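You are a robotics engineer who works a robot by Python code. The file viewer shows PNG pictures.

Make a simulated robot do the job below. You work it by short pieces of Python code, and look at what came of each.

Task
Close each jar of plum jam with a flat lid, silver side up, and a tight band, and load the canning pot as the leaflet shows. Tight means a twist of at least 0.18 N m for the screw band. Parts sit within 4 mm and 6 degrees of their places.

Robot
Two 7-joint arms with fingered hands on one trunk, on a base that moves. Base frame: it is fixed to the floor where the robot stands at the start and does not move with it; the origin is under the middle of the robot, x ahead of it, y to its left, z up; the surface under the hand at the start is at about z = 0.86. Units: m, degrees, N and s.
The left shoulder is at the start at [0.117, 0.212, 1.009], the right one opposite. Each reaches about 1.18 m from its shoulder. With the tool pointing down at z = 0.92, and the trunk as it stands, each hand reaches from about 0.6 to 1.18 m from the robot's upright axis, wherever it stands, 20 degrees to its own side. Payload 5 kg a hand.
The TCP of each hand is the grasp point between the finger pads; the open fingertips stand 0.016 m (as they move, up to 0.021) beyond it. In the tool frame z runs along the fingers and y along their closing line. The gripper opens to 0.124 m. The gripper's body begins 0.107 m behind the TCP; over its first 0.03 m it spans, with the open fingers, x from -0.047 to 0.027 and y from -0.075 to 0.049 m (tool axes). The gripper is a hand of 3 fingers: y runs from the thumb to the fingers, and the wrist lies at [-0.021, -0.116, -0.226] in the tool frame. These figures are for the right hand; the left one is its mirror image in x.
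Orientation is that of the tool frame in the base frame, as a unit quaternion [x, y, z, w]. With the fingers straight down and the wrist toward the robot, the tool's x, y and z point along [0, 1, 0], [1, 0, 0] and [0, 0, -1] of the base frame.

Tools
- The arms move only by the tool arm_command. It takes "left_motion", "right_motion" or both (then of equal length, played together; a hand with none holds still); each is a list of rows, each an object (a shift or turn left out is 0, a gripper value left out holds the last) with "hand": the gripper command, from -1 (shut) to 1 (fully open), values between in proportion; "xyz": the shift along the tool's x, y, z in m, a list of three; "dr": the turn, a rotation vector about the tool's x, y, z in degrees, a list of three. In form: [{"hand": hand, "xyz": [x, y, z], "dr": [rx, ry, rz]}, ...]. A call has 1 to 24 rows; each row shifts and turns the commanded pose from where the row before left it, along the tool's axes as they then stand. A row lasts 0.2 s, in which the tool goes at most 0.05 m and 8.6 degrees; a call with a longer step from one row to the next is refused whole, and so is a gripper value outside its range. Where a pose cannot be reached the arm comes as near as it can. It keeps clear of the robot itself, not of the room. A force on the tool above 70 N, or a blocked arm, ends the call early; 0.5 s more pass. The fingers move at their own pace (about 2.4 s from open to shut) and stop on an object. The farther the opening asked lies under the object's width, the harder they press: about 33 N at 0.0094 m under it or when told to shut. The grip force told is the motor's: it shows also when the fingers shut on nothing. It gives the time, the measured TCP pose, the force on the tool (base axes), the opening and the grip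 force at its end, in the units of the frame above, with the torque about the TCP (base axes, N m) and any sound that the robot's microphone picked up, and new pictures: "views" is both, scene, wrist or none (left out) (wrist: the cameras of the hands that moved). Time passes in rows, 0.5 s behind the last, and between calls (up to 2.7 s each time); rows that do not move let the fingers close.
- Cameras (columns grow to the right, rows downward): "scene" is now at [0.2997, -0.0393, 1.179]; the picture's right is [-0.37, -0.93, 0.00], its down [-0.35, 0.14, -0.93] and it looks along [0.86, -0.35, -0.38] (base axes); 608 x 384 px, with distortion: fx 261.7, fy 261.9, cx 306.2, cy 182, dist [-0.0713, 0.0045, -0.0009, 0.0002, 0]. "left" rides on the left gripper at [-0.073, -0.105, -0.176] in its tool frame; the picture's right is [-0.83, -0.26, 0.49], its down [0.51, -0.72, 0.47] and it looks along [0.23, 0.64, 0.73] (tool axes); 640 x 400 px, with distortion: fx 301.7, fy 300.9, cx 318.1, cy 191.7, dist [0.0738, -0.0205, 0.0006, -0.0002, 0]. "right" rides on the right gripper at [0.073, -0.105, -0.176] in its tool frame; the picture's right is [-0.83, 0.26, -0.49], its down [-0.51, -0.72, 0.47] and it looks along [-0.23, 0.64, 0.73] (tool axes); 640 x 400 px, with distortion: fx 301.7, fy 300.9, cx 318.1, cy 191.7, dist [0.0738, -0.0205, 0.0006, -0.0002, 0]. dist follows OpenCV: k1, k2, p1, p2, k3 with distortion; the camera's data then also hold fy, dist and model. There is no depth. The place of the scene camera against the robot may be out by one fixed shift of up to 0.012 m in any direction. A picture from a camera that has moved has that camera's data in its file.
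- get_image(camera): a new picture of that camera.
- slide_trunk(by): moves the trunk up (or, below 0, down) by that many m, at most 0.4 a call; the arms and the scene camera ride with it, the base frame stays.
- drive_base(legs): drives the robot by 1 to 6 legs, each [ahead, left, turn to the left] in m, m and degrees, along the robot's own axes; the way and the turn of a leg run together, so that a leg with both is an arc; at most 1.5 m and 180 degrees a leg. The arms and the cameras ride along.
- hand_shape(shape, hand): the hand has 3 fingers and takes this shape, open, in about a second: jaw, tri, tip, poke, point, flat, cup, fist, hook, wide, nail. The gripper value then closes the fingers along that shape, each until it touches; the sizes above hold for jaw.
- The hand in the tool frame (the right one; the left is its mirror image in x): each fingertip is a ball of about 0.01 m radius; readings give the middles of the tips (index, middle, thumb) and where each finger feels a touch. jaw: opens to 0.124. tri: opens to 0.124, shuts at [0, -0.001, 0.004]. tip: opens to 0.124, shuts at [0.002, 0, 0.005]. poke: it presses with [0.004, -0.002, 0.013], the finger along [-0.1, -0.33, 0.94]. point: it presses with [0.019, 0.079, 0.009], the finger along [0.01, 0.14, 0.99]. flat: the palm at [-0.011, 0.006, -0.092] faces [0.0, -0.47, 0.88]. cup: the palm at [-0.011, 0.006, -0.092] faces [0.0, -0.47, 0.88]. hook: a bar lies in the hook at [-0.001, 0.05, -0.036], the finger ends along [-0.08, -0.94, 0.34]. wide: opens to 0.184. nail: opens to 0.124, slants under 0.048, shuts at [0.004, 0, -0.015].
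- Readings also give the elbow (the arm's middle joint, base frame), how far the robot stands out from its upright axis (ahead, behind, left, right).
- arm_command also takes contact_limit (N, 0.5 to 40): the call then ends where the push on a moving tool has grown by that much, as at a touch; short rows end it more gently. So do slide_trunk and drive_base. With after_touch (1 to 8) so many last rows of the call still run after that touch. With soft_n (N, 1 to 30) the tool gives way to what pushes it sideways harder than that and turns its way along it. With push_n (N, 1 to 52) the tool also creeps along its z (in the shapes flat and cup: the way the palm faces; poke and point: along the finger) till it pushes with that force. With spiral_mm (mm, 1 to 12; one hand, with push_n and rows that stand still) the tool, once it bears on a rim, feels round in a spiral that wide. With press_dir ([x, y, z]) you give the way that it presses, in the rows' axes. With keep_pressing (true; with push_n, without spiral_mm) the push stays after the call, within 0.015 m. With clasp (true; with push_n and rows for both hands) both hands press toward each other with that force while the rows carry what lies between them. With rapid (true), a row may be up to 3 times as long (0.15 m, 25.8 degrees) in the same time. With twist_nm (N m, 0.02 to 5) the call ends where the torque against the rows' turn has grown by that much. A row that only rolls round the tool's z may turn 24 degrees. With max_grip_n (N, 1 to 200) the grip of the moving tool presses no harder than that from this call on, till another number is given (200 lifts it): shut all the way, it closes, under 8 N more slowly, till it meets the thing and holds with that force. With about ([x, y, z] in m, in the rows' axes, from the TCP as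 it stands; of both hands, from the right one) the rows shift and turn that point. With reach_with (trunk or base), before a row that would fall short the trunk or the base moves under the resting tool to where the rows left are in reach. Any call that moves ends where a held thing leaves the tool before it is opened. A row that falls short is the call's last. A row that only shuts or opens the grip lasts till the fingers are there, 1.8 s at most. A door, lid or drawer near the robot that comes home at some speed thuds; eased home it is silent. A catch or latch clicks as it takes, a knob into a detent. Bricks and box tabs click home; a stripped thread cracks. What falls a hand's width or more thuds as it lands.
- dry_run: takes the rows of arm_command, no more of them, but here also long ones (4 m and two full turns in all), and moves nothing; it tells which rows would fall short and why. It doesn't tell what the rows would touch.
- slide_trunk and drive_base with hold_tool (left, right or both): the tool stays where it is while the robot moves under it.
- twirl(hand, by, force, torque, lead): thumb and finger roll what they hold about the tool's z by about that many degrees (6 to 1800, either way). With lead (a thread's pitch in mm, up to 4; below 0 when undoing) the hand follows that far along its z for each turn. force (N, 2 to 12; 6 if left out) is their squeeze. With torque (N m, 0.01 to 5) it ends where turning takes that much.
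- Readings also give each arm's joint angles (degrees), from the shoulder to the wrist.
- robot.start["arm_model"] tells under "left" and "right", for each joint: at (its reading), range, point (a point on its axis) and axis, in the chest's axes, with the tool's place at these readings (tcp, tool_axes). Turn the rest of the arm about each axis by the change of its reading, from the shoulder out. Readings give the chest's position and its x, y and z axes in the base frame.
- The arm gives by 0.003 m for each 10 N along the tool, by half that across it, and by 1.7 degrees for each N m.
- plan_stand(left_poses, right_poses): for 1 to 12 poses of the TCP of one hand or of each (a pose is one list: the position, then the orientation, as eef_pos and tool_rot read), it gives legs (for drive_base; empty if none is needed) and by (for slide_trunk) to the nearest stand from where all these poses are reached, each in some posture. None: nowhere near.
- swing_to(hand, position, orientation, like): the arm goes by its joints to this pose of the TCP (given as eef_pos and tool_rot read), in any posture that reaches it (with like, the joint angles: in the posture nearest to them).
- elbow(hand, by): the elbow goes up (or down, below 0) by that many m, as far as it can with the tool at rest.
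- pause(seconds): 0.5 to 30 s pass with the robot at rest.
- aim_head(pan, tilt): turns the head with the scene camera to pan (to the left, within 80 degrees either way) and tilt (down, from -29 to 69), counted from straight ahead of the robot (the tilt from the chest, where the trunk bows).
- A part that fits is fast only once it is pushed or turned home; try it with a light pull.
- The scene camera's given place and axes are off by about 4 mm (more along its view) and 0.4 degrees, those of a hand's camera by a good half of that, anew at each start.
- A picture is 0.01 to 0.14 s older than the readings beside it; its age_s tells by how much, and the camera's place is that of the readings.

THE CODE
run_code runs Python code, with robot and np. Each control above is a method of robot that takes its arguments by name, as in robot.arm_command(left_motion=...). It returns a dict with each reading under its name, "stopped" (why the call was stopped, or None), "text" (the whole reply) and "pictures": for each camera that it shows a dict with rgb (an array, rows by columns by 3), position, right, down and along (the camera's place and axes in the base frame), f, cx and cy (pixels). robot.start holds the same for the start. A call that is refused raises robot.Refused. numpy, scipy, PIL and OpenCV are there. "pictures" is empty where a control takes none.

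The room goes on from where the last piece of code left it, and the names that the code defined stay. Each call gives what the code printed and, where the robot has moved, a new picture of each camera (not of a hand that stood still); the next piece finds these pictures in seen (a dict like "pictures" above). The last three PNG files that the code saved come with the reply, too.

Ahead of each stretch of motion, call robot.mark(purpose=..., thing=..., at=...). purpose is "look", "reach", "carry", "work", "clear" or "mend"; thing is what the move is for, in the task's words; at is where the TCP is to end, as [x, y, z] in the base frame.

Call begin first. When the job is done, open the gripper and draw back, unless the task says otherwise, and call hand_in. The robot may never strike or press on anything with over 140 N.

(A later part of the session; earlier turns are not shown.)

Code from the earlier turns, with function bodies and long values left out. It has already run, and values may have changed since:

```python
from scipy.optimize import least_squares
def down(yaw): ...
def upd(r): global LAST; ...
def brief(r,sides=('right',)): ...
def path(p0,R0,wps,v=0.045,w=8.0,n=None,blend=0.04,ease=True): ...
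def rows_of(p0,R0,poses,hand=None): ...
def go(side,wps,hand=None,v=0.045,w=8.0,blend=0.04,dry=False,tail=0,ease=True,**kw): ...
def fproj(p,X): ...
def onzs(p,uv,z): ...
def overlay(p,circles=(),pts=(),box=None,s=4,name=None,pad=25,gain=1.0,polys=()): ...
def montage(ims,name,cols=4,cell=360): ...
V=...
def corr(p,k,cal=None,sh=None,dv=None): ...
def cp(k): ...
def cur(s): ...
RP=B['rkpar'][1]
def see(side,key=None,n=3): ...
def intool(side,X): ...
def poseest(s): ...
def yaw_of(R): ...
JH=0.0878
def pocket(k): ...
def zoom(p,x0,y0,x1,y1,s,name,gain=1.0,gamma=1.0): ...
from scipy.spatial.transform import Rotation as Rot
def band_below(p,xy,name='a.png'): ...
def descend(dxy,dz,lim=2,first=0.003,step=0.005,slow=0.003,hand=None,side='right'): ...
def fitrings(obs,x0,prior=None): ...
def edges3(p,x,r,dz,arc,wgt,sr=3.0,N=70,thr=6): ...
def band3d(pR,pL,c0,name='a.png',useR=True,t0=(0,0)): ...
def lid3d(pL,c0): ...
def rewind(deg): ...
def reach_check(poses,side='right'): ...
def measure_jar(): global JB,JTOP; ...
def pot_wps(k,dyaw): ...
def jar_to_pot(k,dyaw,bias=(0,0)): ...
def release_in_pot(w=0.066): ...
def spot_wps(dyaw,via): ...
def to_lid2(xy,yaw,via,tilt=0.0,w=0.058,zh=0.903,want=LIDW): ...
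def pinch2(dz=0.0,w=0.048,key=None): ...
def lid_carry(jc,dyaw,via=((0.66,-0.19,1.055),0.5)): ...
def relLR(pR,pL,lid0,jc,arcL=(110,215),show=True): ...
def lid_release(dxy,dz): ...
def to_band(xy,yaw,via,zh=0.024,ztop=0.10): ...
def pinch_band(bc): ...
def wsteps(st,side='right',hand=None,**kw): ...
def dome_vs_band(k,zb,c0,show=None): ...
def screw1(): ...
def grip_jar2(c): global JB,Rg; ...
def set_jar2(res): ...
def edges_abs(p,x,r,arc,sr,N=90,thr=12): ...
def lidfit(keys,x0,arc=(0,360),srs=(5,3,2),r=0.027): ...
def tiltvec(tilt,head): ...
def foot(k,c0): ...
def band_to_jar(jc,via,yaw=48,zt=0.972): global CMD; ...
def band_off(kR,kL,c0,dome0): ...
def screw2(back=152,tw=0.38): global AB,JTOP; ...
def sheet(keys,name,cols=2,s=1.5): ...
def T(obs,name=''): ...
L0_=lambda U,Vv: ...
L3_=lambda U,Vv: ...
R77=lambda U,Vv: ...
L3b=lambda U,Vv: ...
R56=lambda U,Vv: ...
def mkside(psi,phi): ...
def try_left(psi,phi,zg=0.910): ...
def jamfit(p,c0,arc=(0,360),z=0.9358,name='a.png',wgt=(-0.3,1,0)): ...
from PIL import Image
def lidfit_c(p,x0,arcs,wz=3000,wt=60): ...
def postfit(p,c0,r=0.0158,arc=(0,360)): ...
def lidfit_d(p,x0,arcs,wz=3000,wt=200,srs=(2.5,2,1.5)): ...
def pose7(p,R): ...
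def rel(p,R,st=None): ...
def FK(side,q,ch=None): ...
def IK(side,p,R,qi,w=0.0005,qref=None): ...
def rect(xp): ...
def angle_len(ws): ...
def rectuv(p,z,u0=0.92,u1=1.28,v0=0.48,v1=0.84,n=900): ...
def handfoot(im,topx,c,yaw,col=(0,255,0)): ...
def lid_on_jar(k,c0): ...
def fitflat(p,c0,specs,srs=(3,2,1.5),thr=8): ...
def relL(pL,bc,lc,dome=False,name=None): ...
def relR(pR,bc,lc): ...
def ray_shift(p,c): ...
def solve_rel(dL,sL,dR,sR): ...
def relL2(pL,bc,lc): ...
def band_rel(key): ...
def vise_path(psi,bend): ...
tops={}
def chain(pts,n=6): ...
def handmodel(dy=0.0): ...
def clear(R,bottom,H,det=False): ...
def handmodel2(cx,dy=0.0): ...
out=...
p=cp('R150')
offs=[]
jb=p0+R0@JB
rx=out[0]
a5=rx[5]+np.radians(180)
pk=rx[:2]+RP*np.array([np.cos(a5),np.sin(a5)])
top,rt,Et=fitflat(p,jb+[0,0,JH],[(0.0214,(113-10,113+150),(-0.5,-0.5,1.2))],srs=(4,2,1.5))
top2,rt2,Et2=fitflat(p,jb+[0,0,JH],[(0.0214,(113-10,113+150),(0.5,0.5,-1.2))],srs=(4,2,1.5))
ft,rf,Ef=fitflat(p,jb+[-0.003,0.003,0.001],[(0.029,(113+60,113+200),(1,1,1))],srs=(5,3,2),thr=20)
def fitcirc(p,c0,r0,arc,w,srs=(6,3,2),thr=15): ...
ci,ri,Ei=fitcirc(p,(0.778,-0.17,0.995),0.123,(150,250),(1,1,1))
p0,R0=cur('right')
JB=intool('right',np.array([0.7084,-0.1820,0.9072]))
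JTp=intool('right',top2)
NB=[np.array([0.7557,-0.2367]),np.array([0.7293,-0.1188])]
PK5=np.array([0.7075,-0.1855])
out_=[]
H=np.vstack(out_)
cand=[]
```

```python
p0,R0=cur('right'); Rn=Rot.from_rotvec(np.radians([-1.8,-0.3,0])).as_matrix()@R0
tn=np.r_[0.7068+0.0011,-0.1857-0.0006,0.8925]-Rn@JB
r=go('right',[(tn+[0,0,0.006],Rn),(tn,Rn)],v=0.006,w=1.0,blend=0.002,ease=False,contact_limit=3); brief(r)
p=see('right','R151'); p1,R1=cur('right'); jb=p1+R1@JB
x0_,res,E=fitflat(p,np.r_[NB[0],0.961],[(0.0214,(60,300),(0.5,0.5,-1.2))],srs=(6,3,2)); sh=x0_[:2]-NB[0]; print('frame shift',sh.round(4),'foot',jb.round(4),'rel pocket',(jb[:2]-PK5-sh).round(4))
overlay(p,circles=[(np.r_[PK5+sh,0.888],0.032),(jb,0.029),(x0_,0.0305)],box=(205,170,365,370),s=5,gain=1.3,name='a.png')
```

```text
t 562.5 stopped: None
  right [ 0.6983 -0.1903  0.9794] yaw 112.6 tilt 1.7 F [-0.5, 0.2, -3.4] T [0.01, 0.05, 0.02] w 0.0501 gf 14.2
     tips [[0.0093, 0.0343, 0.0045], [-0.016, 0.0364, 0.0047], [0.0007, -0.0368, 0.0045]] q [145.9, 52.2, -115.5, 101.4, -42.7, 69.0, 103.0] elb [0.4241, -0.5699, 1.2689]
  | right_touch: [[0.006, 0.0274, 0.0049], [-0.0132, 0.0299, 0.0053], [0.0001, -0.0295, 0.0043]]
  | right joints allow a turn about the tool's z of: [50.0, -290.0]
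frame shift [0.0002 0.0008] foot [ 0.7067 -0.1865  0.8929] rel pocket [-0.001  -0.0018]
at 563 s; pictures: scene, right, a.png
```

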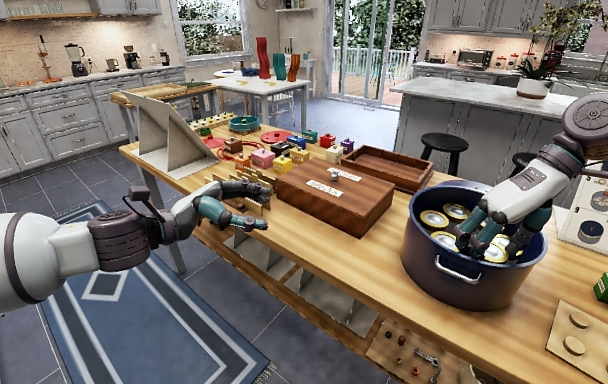

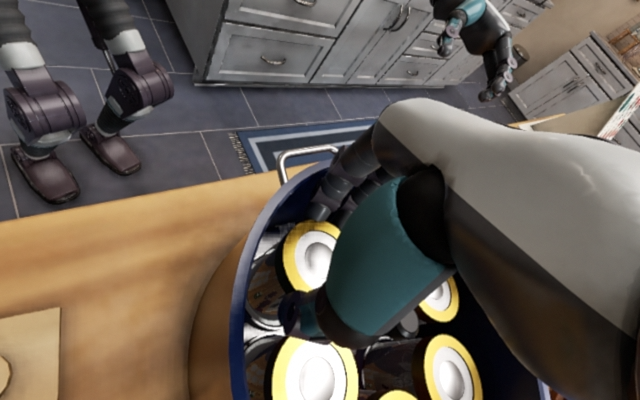

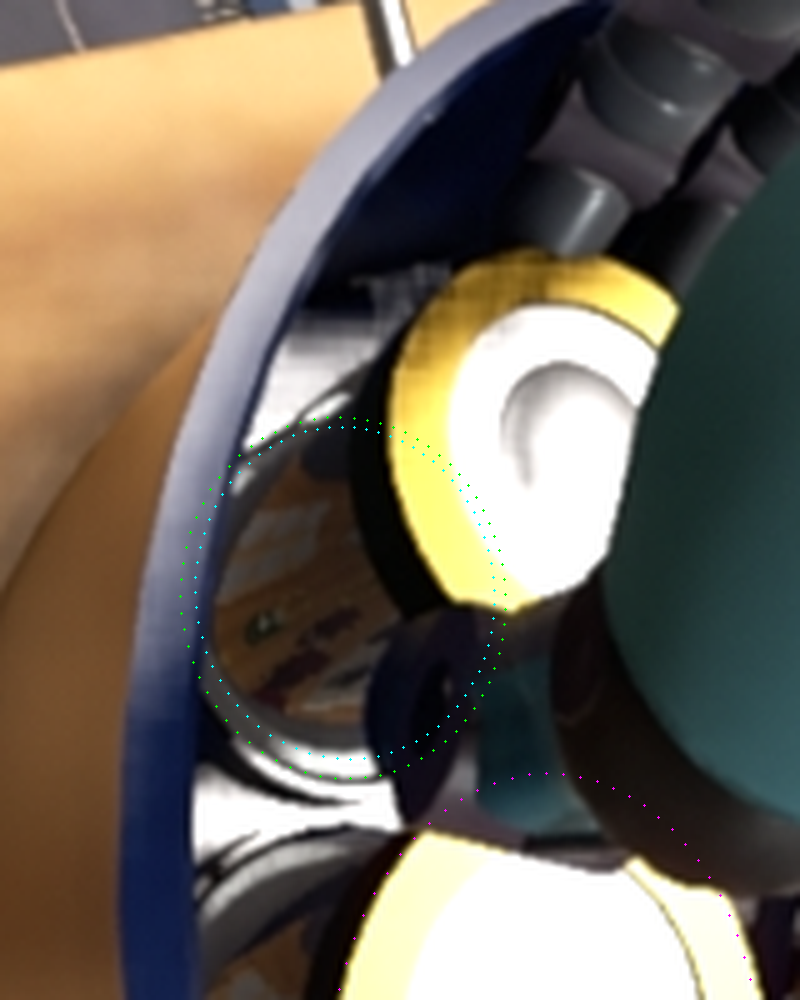

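```python
r=descend(np.array([0.0003,0.0002]),0.0235,lim=3,first=0.002,step=0.004,slow=0.005)
pe,Re=poseest('right'); print('foot',(pe+Re@JB).round(4))
p=see('right','R152'); zoom(p,200,140,400,380,4,'a.png',1.3,0.85)
```

```text
t 564.6 stopped: stopped in row 8 (right hand): the force on the tool changed by as much as was asked; the commanded pose now lies on the row's line, as far along as the tool got
  right [ 0.6989 -0.1873  0.9613] yaw 112.6 tilt 1.6 F [1.1, 1.2, -2.2] T [0.1, 0.01, 0.0] w 0.0507 gf 14.4
     tips [[0.0091, 0.0333, 0.0054], [-0.0157, 0.0362, 0.0051], [-0.0003, -0.038, 0.0041]] q [144.4, 52.2, -115.7, 101.8, -43.5, 67.6, 102.6] elb [0.427, -0.5685, 1.2636]
  | right_touch: [[0.0058, 0.0276, 0.0054], [-0.0134, 0.0291, 0.0048], [0.0002, -0.0295, 0.0041]]
  | right joints allow a turn about the tool's z of: [50.0, -290.0]
  | stopped in row 8 (right hand): the force on the tool changed by as much as was asked; the commanded pose now lies on the row's line, as far along as the tool got
foot [ 0.7058 -0.1835  0.874 ]
at 565 s; pictures: scene, right, a.png
```

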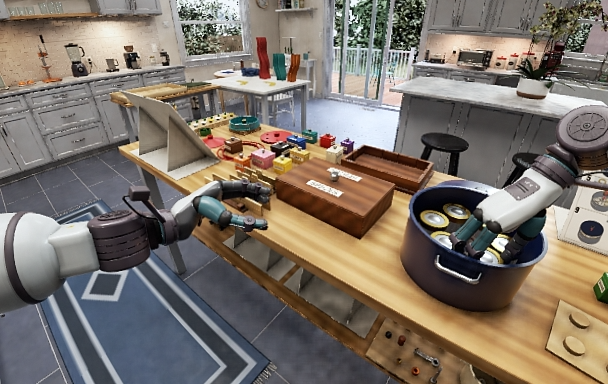

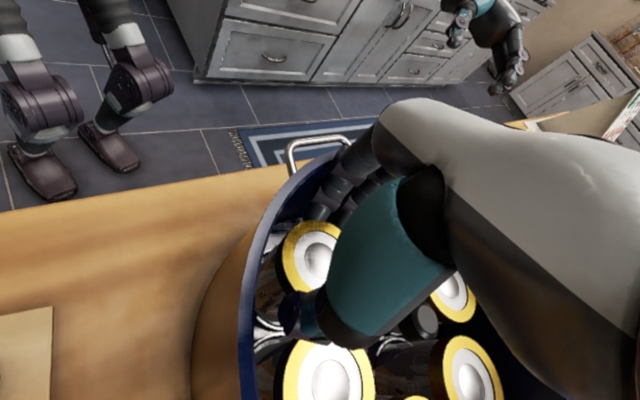

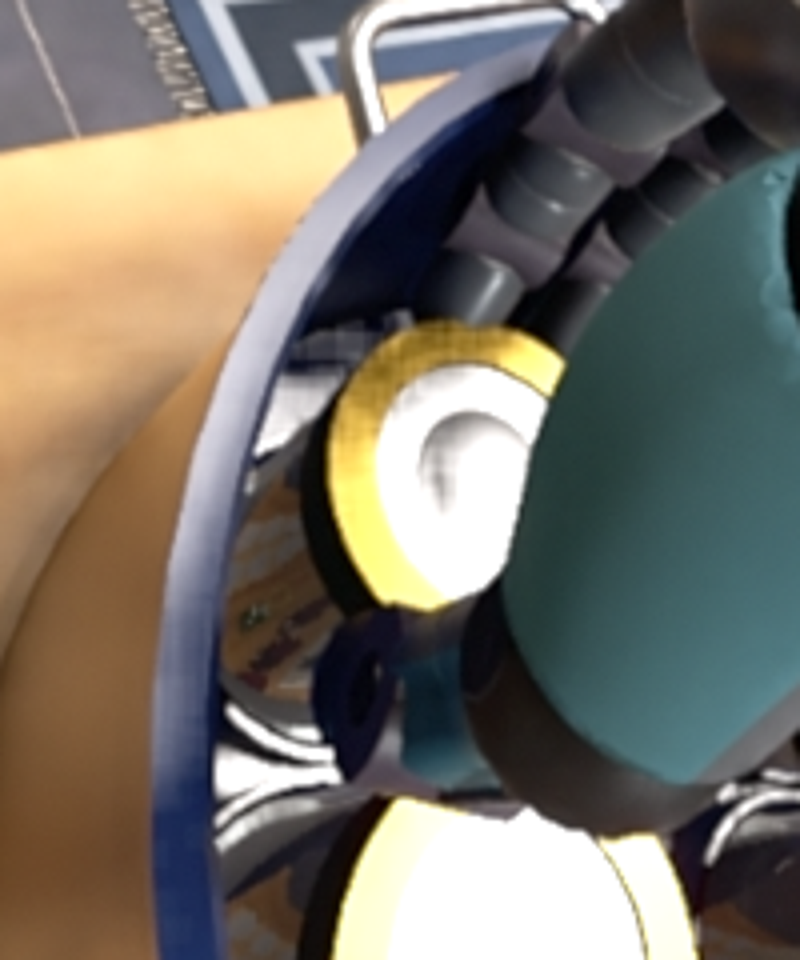

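```python
r=release_in_pot(0.058)
p=see('right','R153'); A=overlay(p,box=(200,140,400,380),s=3,gain=1.2)
PLID=np.array([1.067,-0.272,0.868]); best=[]
for k in V:
    try:
        q_=cp(k) if k[0] in 'RLC' else corr(V[k],'C'); d=PLID+[0,0,0.03]-q_['position']
        if np.degrees(np.arccos(d@np.array(q_['along'])/np.linalg.norm(d)))>50: continue
        uv=fproj(q_,np.array([PLID+[0,0,0.03]]))[0]
        if 15<uv[0]<q_['rgb'].shape[1]-15 and 15<uv[1]<q_['rgb'].shape[0]-15: best.append((round(float(np.linalg.norm(d)),2),k,uv.round(0).tolist(),round(np.degrees(np.arcsin(-d[2]/np.linalg.norm(d)))),round(np.degrees(np.arctan2(d[1],d[0])))))
    except Exception as e: pass
best.sort(); print([(b[0],b[1],b[3],b[4]) for b in best]); montage([A],'a.png',1,720)
```

```text
t 565.8 stopped: None
  right [ 0.697  -0.1889  0.961 ] yaw 112.5 tilt 1.6 F [1.4, -1.6, 0.3] T [0.04, 0.06, -0.09] w 0.0587 gf 0.0
     tips [[0.0084, 0.0367, 0.005], [-0.0161, 0.0396, 0.0053], [-0.0004, -0.0418, 0.0039]] q [144.4, 52.2, -115.7, 101.7, -43.5, 67.6, 102.7] elb [0.427, -0.5685, 1.2636]
  | left_mean force: [-0.04, -0.1, -0.12]
  | right_mean force: [1.23, 0.0, -0.41]
  | right_touch: [[0.02, 0.0561, -0.0329], -, -]
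  | right joints allow a turn about the tool's z of: [50.0, -290.0]
[(0.34, 'R43', 40, 13), (0.37, 'R42', 45, 12), (0.44, 'R62', 37, 0), (0.47, 'R64', 28, 51), (0.48, 'R41', 29, -17), (0.49, 'R63', 32, 51), (0.5, 'R10', 31, -26), (0.5, 'R11', 31, -26), (0.5, 'R40', 32, -17), (0.53, 'R14', 18, 8), (0.53, 'R15', 18, 8), (0.54, 'R13', 18, 8), (0.54, 'R16', 21, 8), (0.54, 'R17', 17, 8), (0.54, 'R18', 17, 8), (0.55, 'R19', 18, 8), (0.56, 'R80', 23, 49), (0.58, 'R12', 24, 11), (0.58, 'R79', 27, 49), (0.58, 'R9', 44, -26), (0.64, 'R139', 31, -18), (0.64, 'R140', 31, -18), (0.64, 'R141', 31, -18), (0.64, 'R142', 31, -18), (0.64, 'R143', 31, -18), (0.66, 'L104', 16, -44), (0.67, 'L103', 17, -44), (0.67, 'R38', 20, -45), (0.67, 'R55', 19, -47), (0.68, 'L13', 9, -45), (0.68, 'L14', 9, -46), (0.68, 'L141', 20, -51), (0.68, 'L142', 20, -51), (0.68, 'L143', 20, -51), (0.68, 'L15', 9, -46), (0.68, 'L16', 9, -46), (0.68, 'R25', 19, -46), (0.68, 'R26', 19, -47), (0.68, 'R54', 20, -47), (0.69, 'L0', 39, -42), (0.69, 'L139', 21, -51), (0.69, 'L140', 21, -51), (0.69, 'R24', 22, -47), (0.7, 'L105', 9, -46), (0.7, 'L106', 9, -46), (0.7, 'L108', 9, -46), (0.7, 'L109', 9, -46), (0.7, 'L110', 9, -46), (0.7, 'L113', 9, -46), (0.7, 'L114', 9, -46), (0.7, 'L115', 9, -46), (0.7, 'L116', 9, -46), (0.7, 'L144', 9, -46), (0.7, 'L145', 9, -46), (0.7, 'L24', 9, -45), (0.7, 'L25', 9, -45), (0.7, 'L26', 9, -45), (0.7, 'L27', 9, -45), (0.7, 'L30', 9, -45), (0.7, 'L31', 9, -45), (0.7, 'L32', 9, -45), (0.7, 'L33', 9, -45), (0.7, 'L34', 9, -45), (0.7, 'L35', 9, -45), (0.7, 'L36', 9, -45), (0.7, 'L37', 9, -45), (0.7, 'L38', 9, -45), (0.7, 'L39', 9, -45), (0.7, 'L54', 9, -45), (0.7, 'L55', 9, -45), (0.7, 'L56', 9, -45), (0.7, 'L57', 9, -46), (0.7, 'L58', 9, -46), (0.7, 'L59', 9, -46), (0.7, 'L60', 9, -45), (0.7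, 'L61', 9, -45), (0.7, 'L65', 9, -46), (0.7, 'L66', 9, -46), (0.7, 'L71', 9, -46), (0.7, 'L72', 9, -46), (0.7, 'L73', 9, -46), (0.7, 'L74', 9, -46), (0.7, 'L75', 9, -46), (0.7, 'L76', 9, -46), (0.7, 'L77', 9, -46), (0.7, 'L81', 9, -46), (0.7, 'L87', 9, -46), (0.7, 'L88', 9, -46), (0.7, 'L89', 9, -46), (0.7, 'L90', 9, -46), (0.7, 'L91', 9, -46), (0.7, 'L92', 9, -46), (0.7, 'L93', 9, -46), (0.74, 'R0', 40, 0), (0.77, 'L12', 10, -48), (0.79, 'L3', 48, -42), (0.81, 'S120', 31, -38), (0.84, 'R3', 47, 0), (0.86, 'C0', 19, -17), (0.9, 'L2', 54, -42), (0.94, 'S127', 27, -21), (0.94, 'S135', 27, -21), (0.94, 'S136', 27, -21), (0.94, 'S137', 27, -21), (0.94, 'S139', 27, -21), (0.94, 'S150', 27, -21), (0.95, 'R2', 54, 0), (0.96, 'C12', 25, -15), (0.96, 'C20', 25, -15), (0.96, 'C46', 25, -15), (0.96, 'C48', 25, -15), (0.96, 'C49', 25, -15), (0.96, 'C5', 25, -15), (0.96, 'C50', 25, -15), (0.96, 'C6', 25, -15), (0.96, 'C62', 25, -15), (0.96, 'C63', 25, -15), (0.96, 'C9', 25, -15), (0.97, 'C95', 26, -20), (0.97, 'S100', 26, -20), (0.97, 'S103', 26, -20), (0.97, 'S104', 26, -20), (1.09, 'C3', 32, -14), (1.13, 'C2', 32, -20)]
at 566 s; pictures: scene, right, a.png
```

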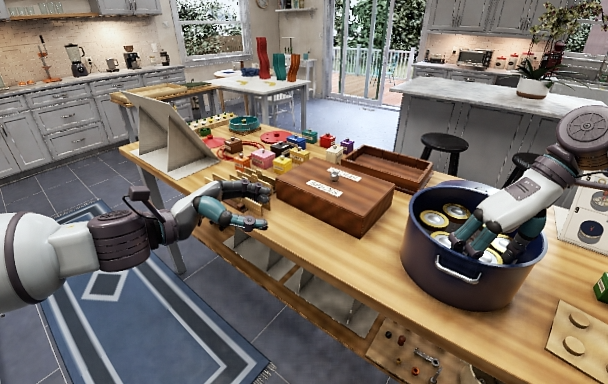

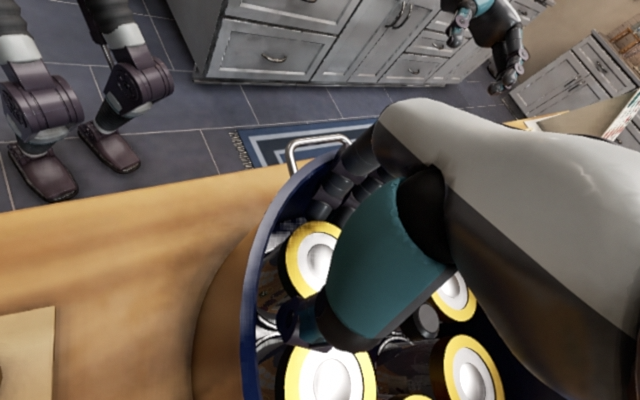

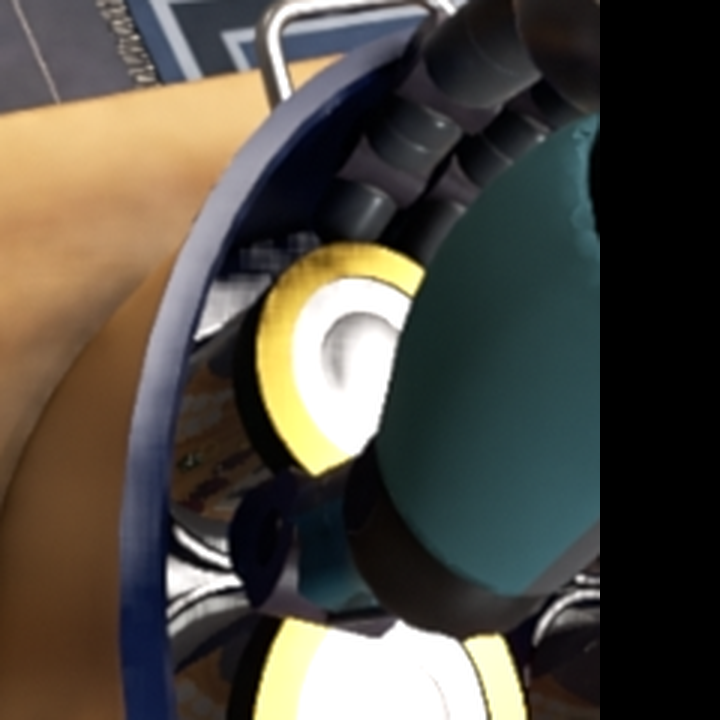

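```python
ims=[]; keys=['R43','R42','R62','R64','R41','R10','L104','S120','R139']
def anyp(k): return cp(k) if k[0] in 'RLC' else corr(V[k],'C')
for k in keys:
    q_=anyp(k); uv=fproj(q_,np.array([PLID+[0,0,0.025]]))[0]; d=np.linalg.norm(PLID-q_['position']); h=int(0.07*300/d)
    u0,v0=int(uv[0])-h,int(uv[1])-h
    im=Image.fromarray(q_['rgb']).crop((u0,v0,u0+2*h,v0+2*h)).resize((500,500),Image.BICUBIC); ims.append(np.clip(255*(np.array(im)/255.)**0.7,0,255).astype(np.uint8)); print(k,(u0,v0,2*h),end='; ')
Image.fromarray(np.vstack([np.hstack(ims[i:i+3]) for i in (0,3,6)])).save('a.png')
Image.fromarray(np.hstack([anyp('R43')['rgb'],anyp('R64')['rgb']])).save('b.png')
```

```text
R43 (122, 8, 116); R42 (127, 46, 108); R62 (412, 272, 90); R64 (410, 153, 86); R41 (296, 44, 84); R10 (336, 87, 80); L104 (528, 149, 62); S120 (469, 202, 50); R139 (470, 298, 64);
at 566 s; pictures: a.png, b.png
```

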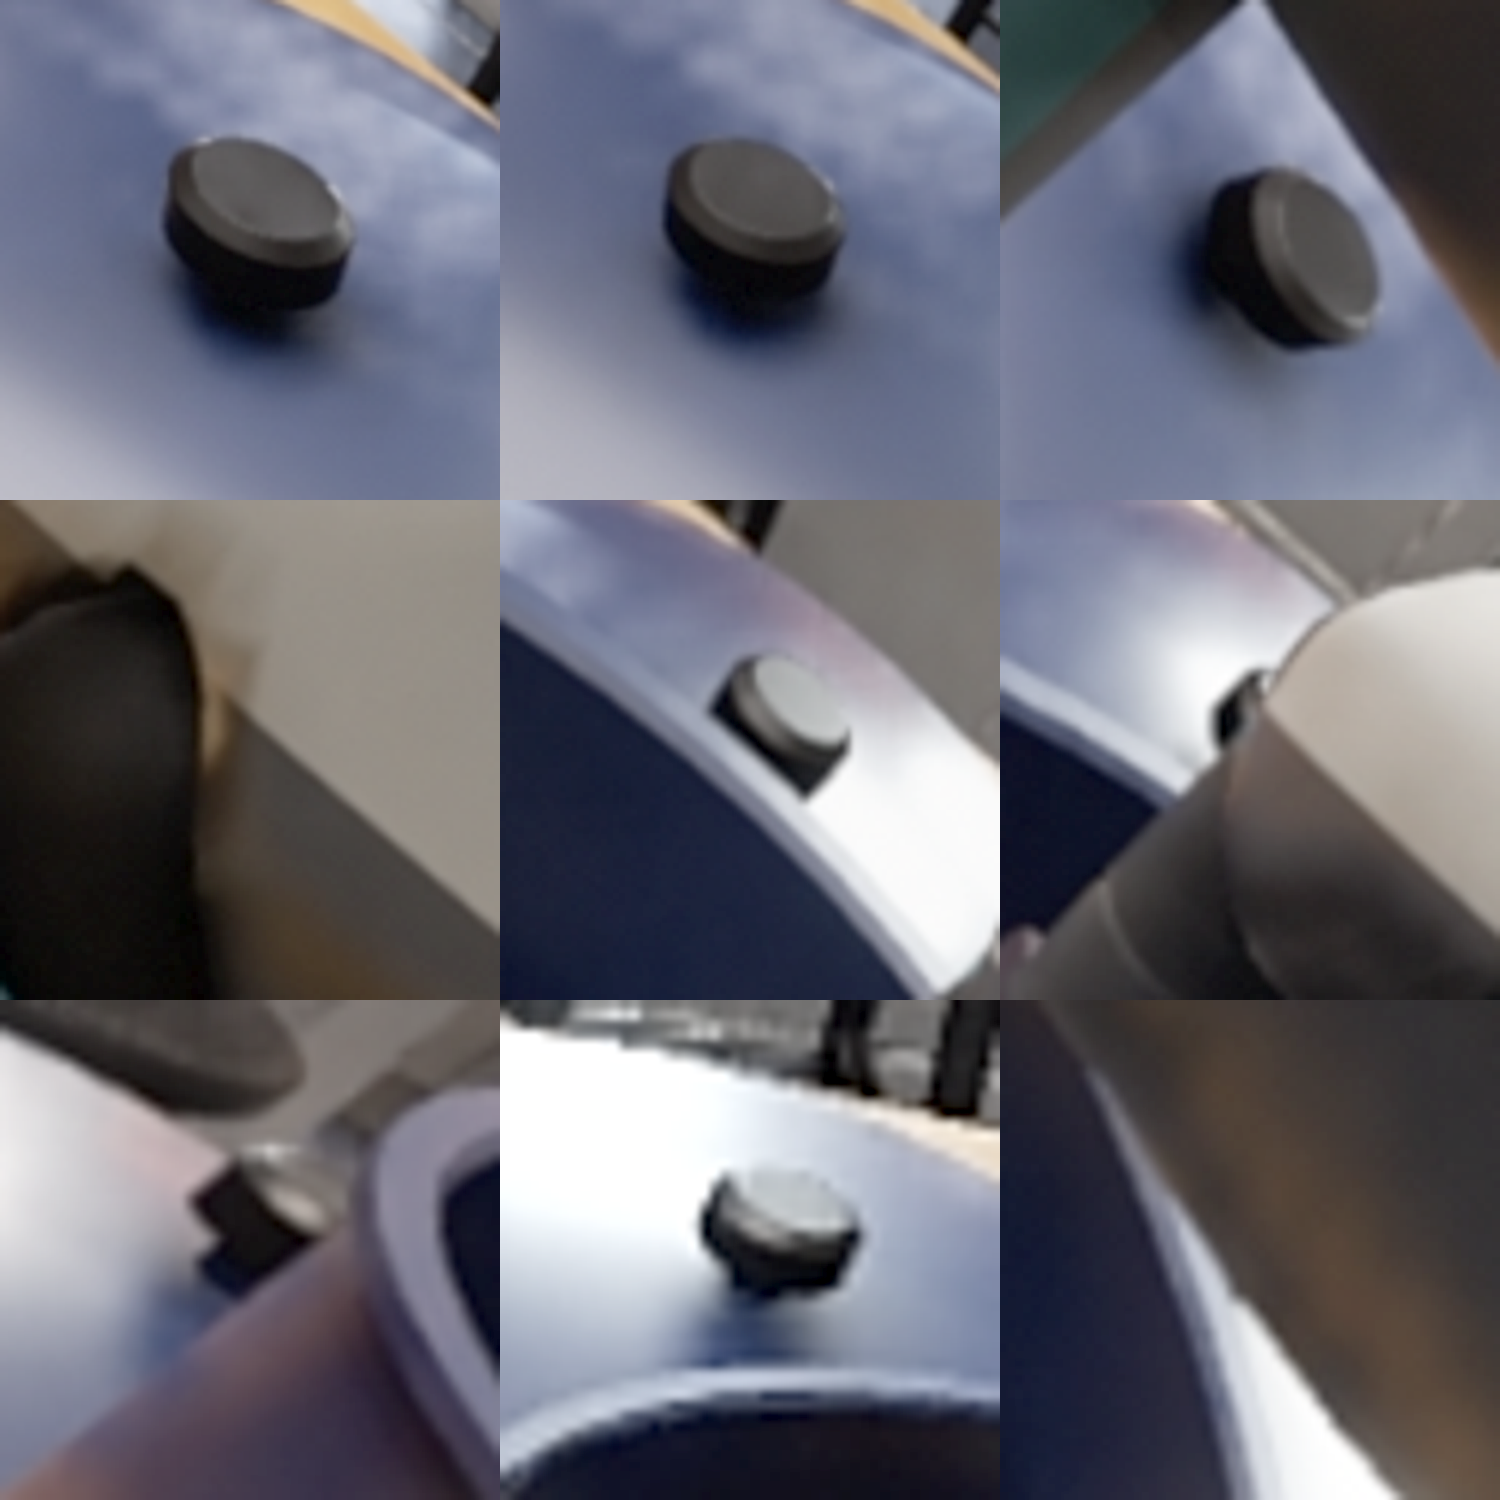

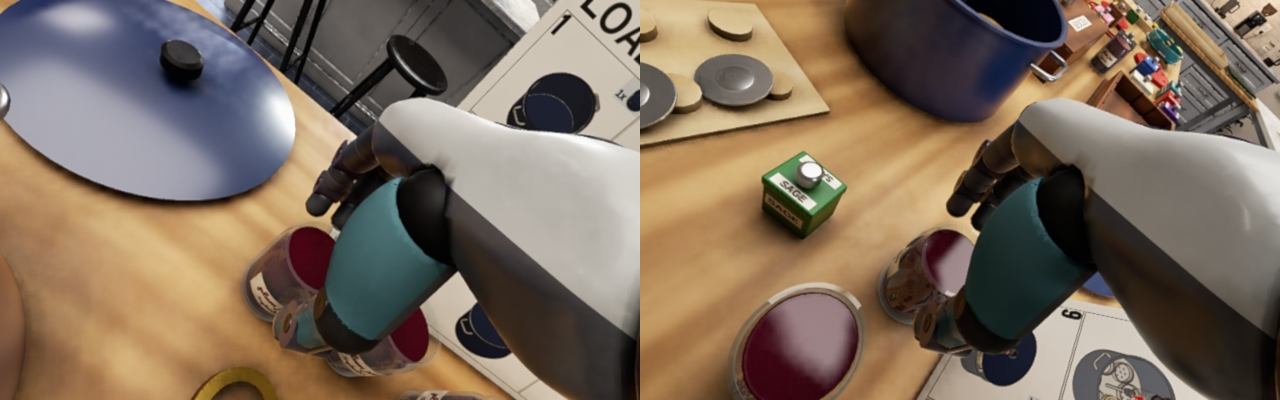

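```python
obs={'R43':(183.0,51.6),'R42':(182.7,85.7),'R62':(470.9,316.5),'R41':(345.9,77.1),'S120':(497.0,221.3),'L104':(563.5,171.5)}
s=least_squares(lambda X:np.concatenate([fproj(anyp(k),X[None])[0]-np.array(v) for k,v in obs.items()]),np.array([1.067,-0.272,0.9]),loss='soft_l1'); KN=s.x; print(KN.round(4),s.fun.round(1))
ims=[]
for k in ('R43','R62','R41','L104','S120','R42'):
    q_=anyp(k); sh=np.array(obs[k])-fproj(q_,KN[None])[0]
    ims.append(overlay(q_,circles=[(KN,0.0138),(KN-[0,0,0.003],0.0175),(KN-[0,0,0.015],0.0175),(KN-[0,0,0.026],0.009)],s=8,pad=10,gain=1.8))
montage(ims,'a.png',3,520)
for k,arc in (('R43',(170,300)),('R42',(170,300)),('S120',(60,200))):
    q_=anyp(k); c,r_,E=fitcirc(q_,(1.067,-0.272,0.868),0.130,arc,(1,0.5,-1.2)); print(k,c.round(4),round(r_,4),len(E))
```

```text
[ 1.0714 -0.2709  0.9081] [ 0.5 -0.9  1.3  1.5 -0.5 -2.  -2.1 -0.7 -1.3  0.1  2.4  1.2]
R43 [ 1.0703 -0.2649  0.868 ] 0.1382 101
R42 [ 1.0724 -0.2615  0.868 ] 0.1403 99
S120 [ 1.0646 -0.2725  0.868 ] 0.1309 70
at 566 s; pictures: a.png
```

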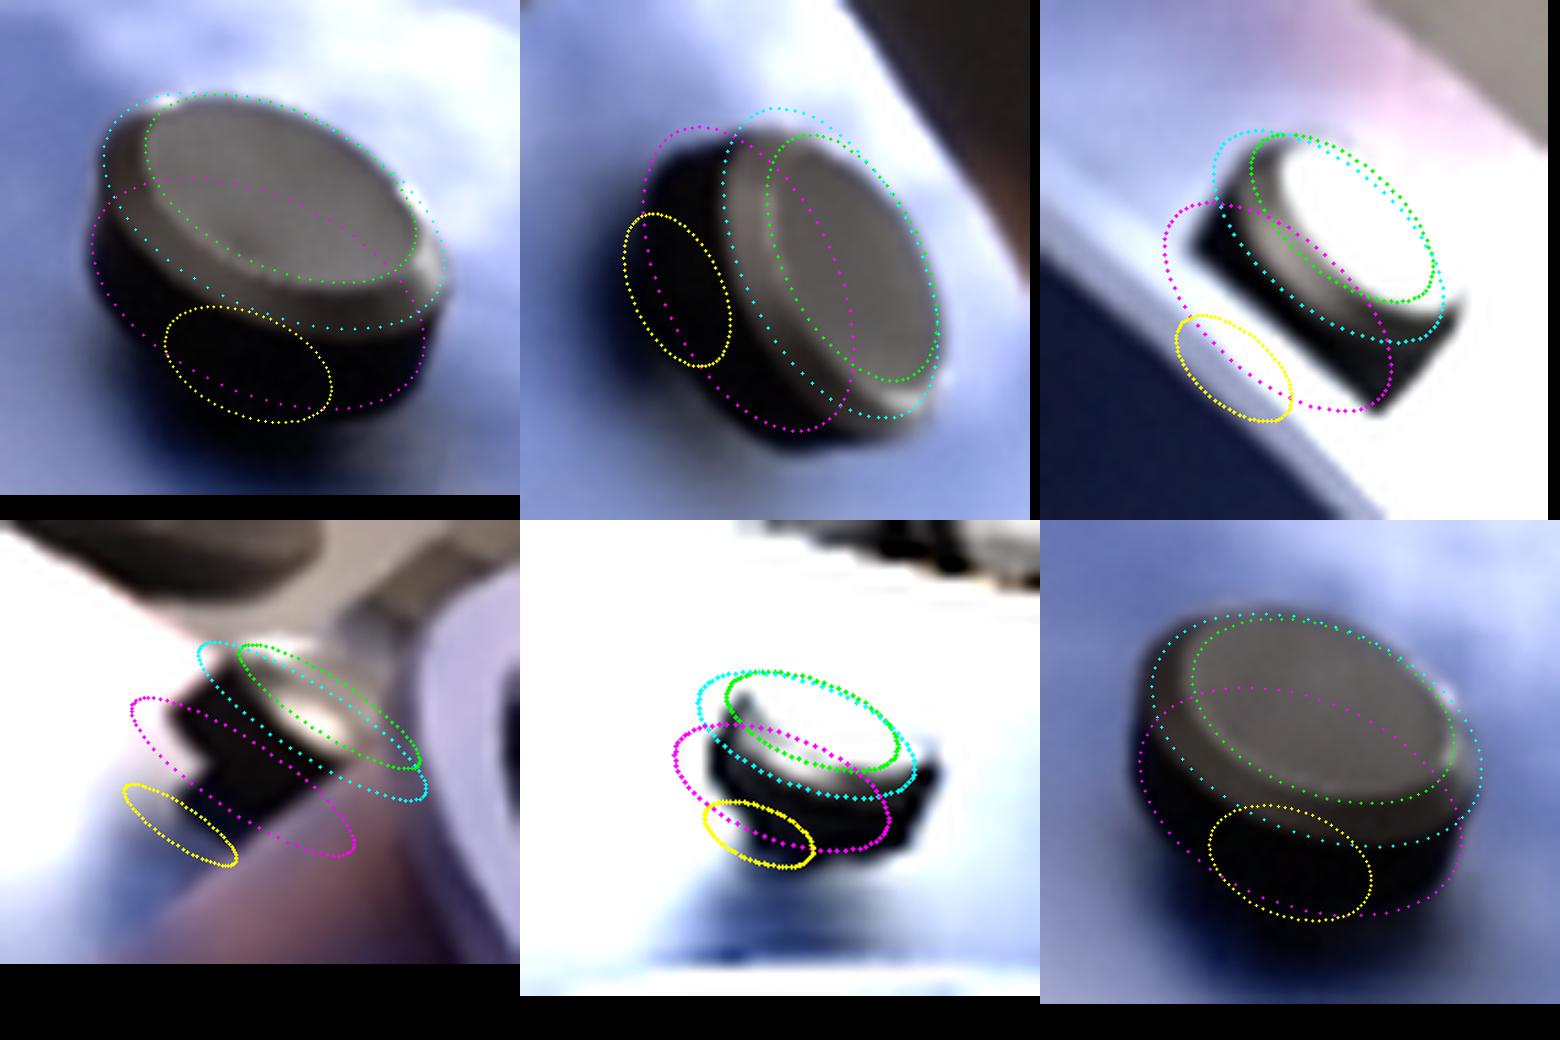

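```python
def handle_poly(hd,r1=0.165,w=0.04,z=0.972,c=(0.7775,-0.1695)):
    e=np.array([np.cos(np.radians(hd)),np.sin(np.radians(hd))]); n_=np.array([-e[1],e[0]]); c=np.array(c)
    P=[c+e*0.12+n_*w,c+e*r1+n_*w,c+e*r1-n_*w,c+e*0.12-n_*w]
    return np.vstack([np.linspace(np.r_[P[i],z],np.r_[P[i+1],z],12) for i in range(3)])
# front handle: corners seen in R139 and S139
ims=[]
for k,box in (('R139',(225,270,325,400)),('S139',(415,235,505,300)),('R150',(250,135,350,215)),('L139',(300,0,380,80))):
    ims.append(overlay(anyp(k),polys=[handle_poly(180)],box=box,s=6,gain=1.1))
montage(ims,'a.png',2,700)
```

```text
at 566 s; pictures: a.png
```

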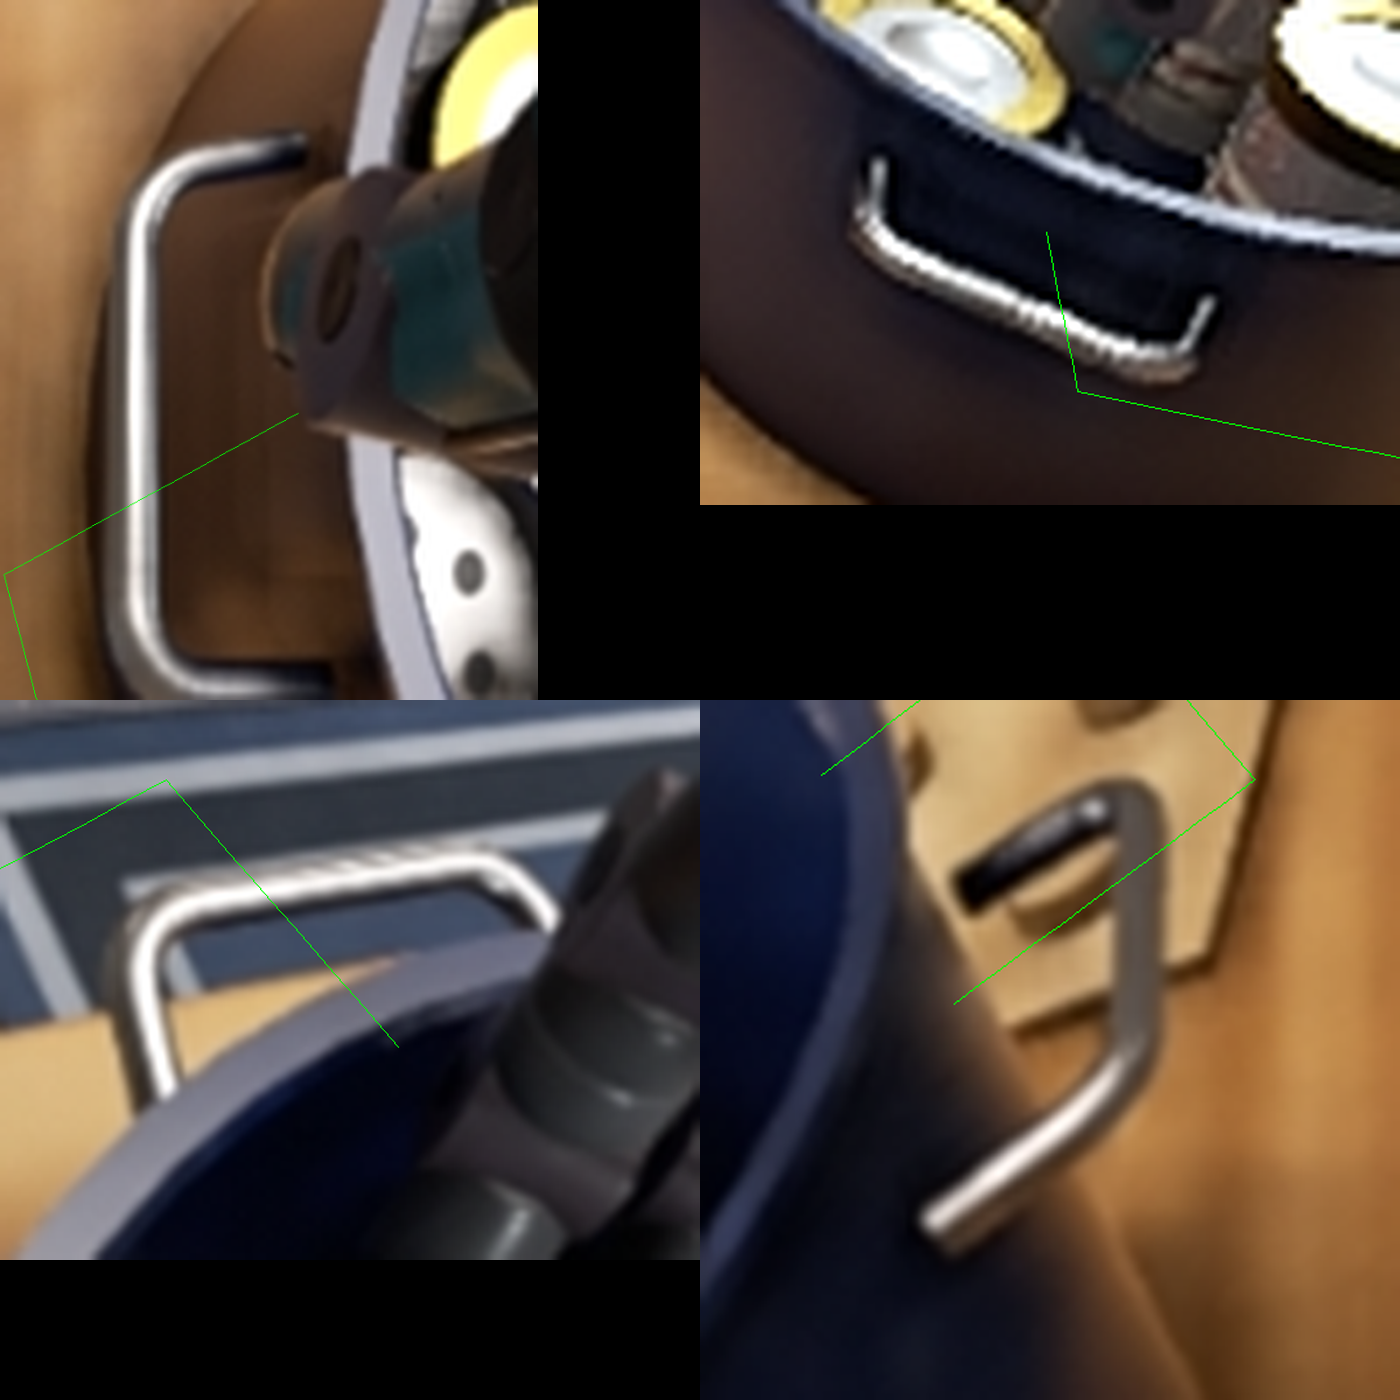

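```python
ims=[]
for k,box in (('R139',(225,270,325,400)),('S139',(415,235,505,300)),('R150',(250,135,350,215)),('L139',(300,0,380,80))):
    ims.append(overlay(anyp(k),polys=[handle_poly(162,r1=0.156,w=0.036,z=0.975)],box=box,s=5,gain=1.1))
montage(ims,'a.png',4,450)
Hf=handle_poly(-18,r1=0.160,w=0.040,z=0.975); print('gap',(np.linalg.norm(Hf[:,:2]-[1.069,-0.271],axis=1).min()-0.131).round(4))
```

```text
gap 0.0176
at 566 s; pictures: a.png
```

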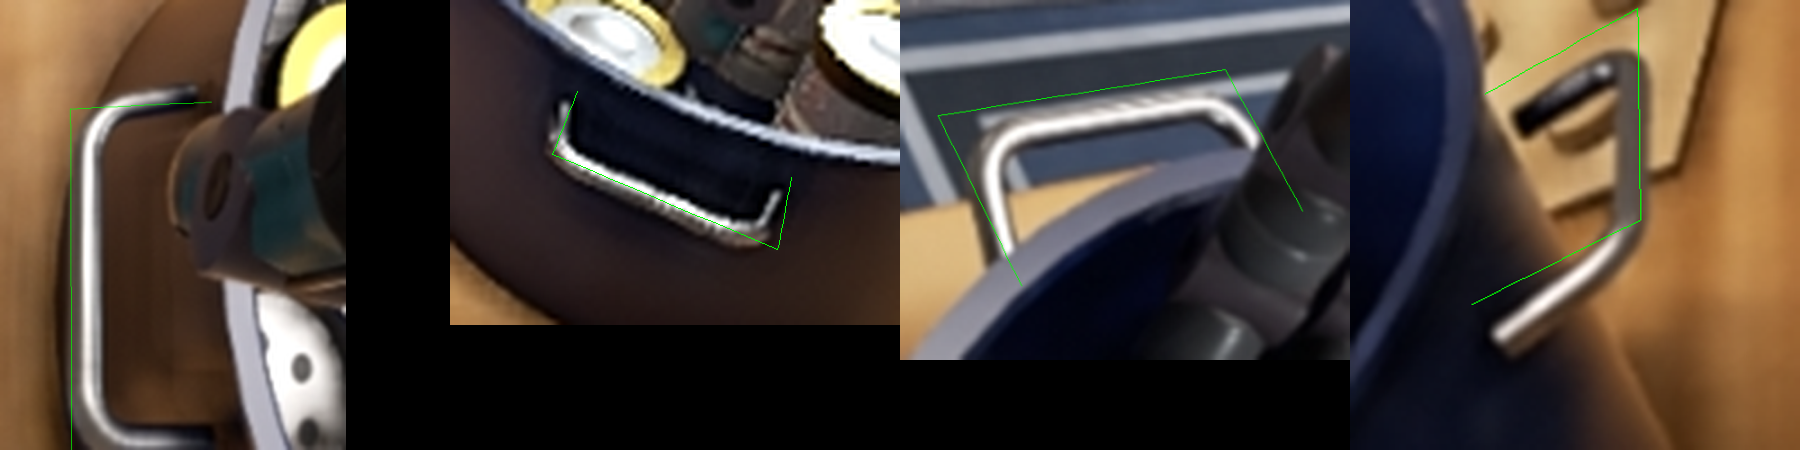

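```python
p0,R0=cur('right'); y0=yaw_of(R0); dy=(-45+360)-y0; RK=down(-45); KT=np.array([-0.0037,-0.0005,0.0])
tk=np.r_[1.070,-0.2712,0.9015]-RK@KT
pre_=[p0+[0.0008,0,0.003],p0+[0.0012,0,0.011]]
wps=[(p0+[0.003,0,0.10],R0),(np.array([0.80,-0.21,1.075]),down(y0+dy*0.35)),(np.array([1.02,-0.258,1.05]),down(y0+dy*0.85)),(tk+[0,0,0.075],RK),(tk+[0,0,0.034],RK)]
PR=[(q_,R0) for q_ in pre_]+path(pre_[-1],R0,wps,0.042,8.4,blend=0.03); rows=rows_of(p0,R0,PR); print(len(rows))
ps=path(p0,R0,wps+[(tk,RK),(tk+[0.008,0,0.17],RK)],0.09,16,blend=0.03); d=robot.dry_run(right_motion=rows_of(p0,R0,ps)); print(len(ps),d['text'][:300])
if 'every row is in reach' in d['text']:
    robot.mark(purpose='reach',thing='pot lid',at=tk.tolist())
    while rows:
        r=upd(robot.arm_command(right_motion=rows[:24])); rows=rows[24:]
        if r['stopped']: print('STOPPED',r['stopped']); break
    brief(r); print('res',(tk+[0,0,0.034]-poseest('right')[0]).round(4))
    pR=see('right','R154'); pS=see('scene','S154',n=6); pL=see('left','L154')
    A=overlay(pR,circles=[(KN,0.0138),(KN-[0,0,0.003],0.0178),(KN-[0,0,0.014],0.0178)],s=8,pad=25,gain=1.6)
    B=overlay(pS,circles=[(np.r_[pocket(k)[:2],0.961],0.0305) for k in range(6)],box=(395,175,555,285),s=6,gain=1.1); montage([A,B],'a.png',2,900)
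```

```text
30
17 every row is in reach
right fingertips at the last pose, as now bent (base frame): [[1.113, -0.287, 1.066], [1.098, -0.306, 1.066], [1.052, -0.237, 1.067]]
t 573.6 stopped: None
  right [ 1.0712 -0.2697  0.934 ] yaw -44.8 tilt 0.4 F [-0.7, 0.9, -0.8] T [0.0, -0.02, 0.0] w 0.0581 gf 0.2
     tips [[0.0093, 0.0389, 0.0046], [-0.0161, 0.0389, 0.0049], [-0.0001, -0.0395, 0.0036]] q [136.4, 21.8, -123.0, 54.6, -100.7, 67.6, -97.2] elb [0.57, -0.3609, 1.2514]
  | right joints allow a turn about the tool's z of: [40.0, -60.0]
res [0.0009 0.0009 0.0007]
at 574 s; pictures: scene, right, a.png
```

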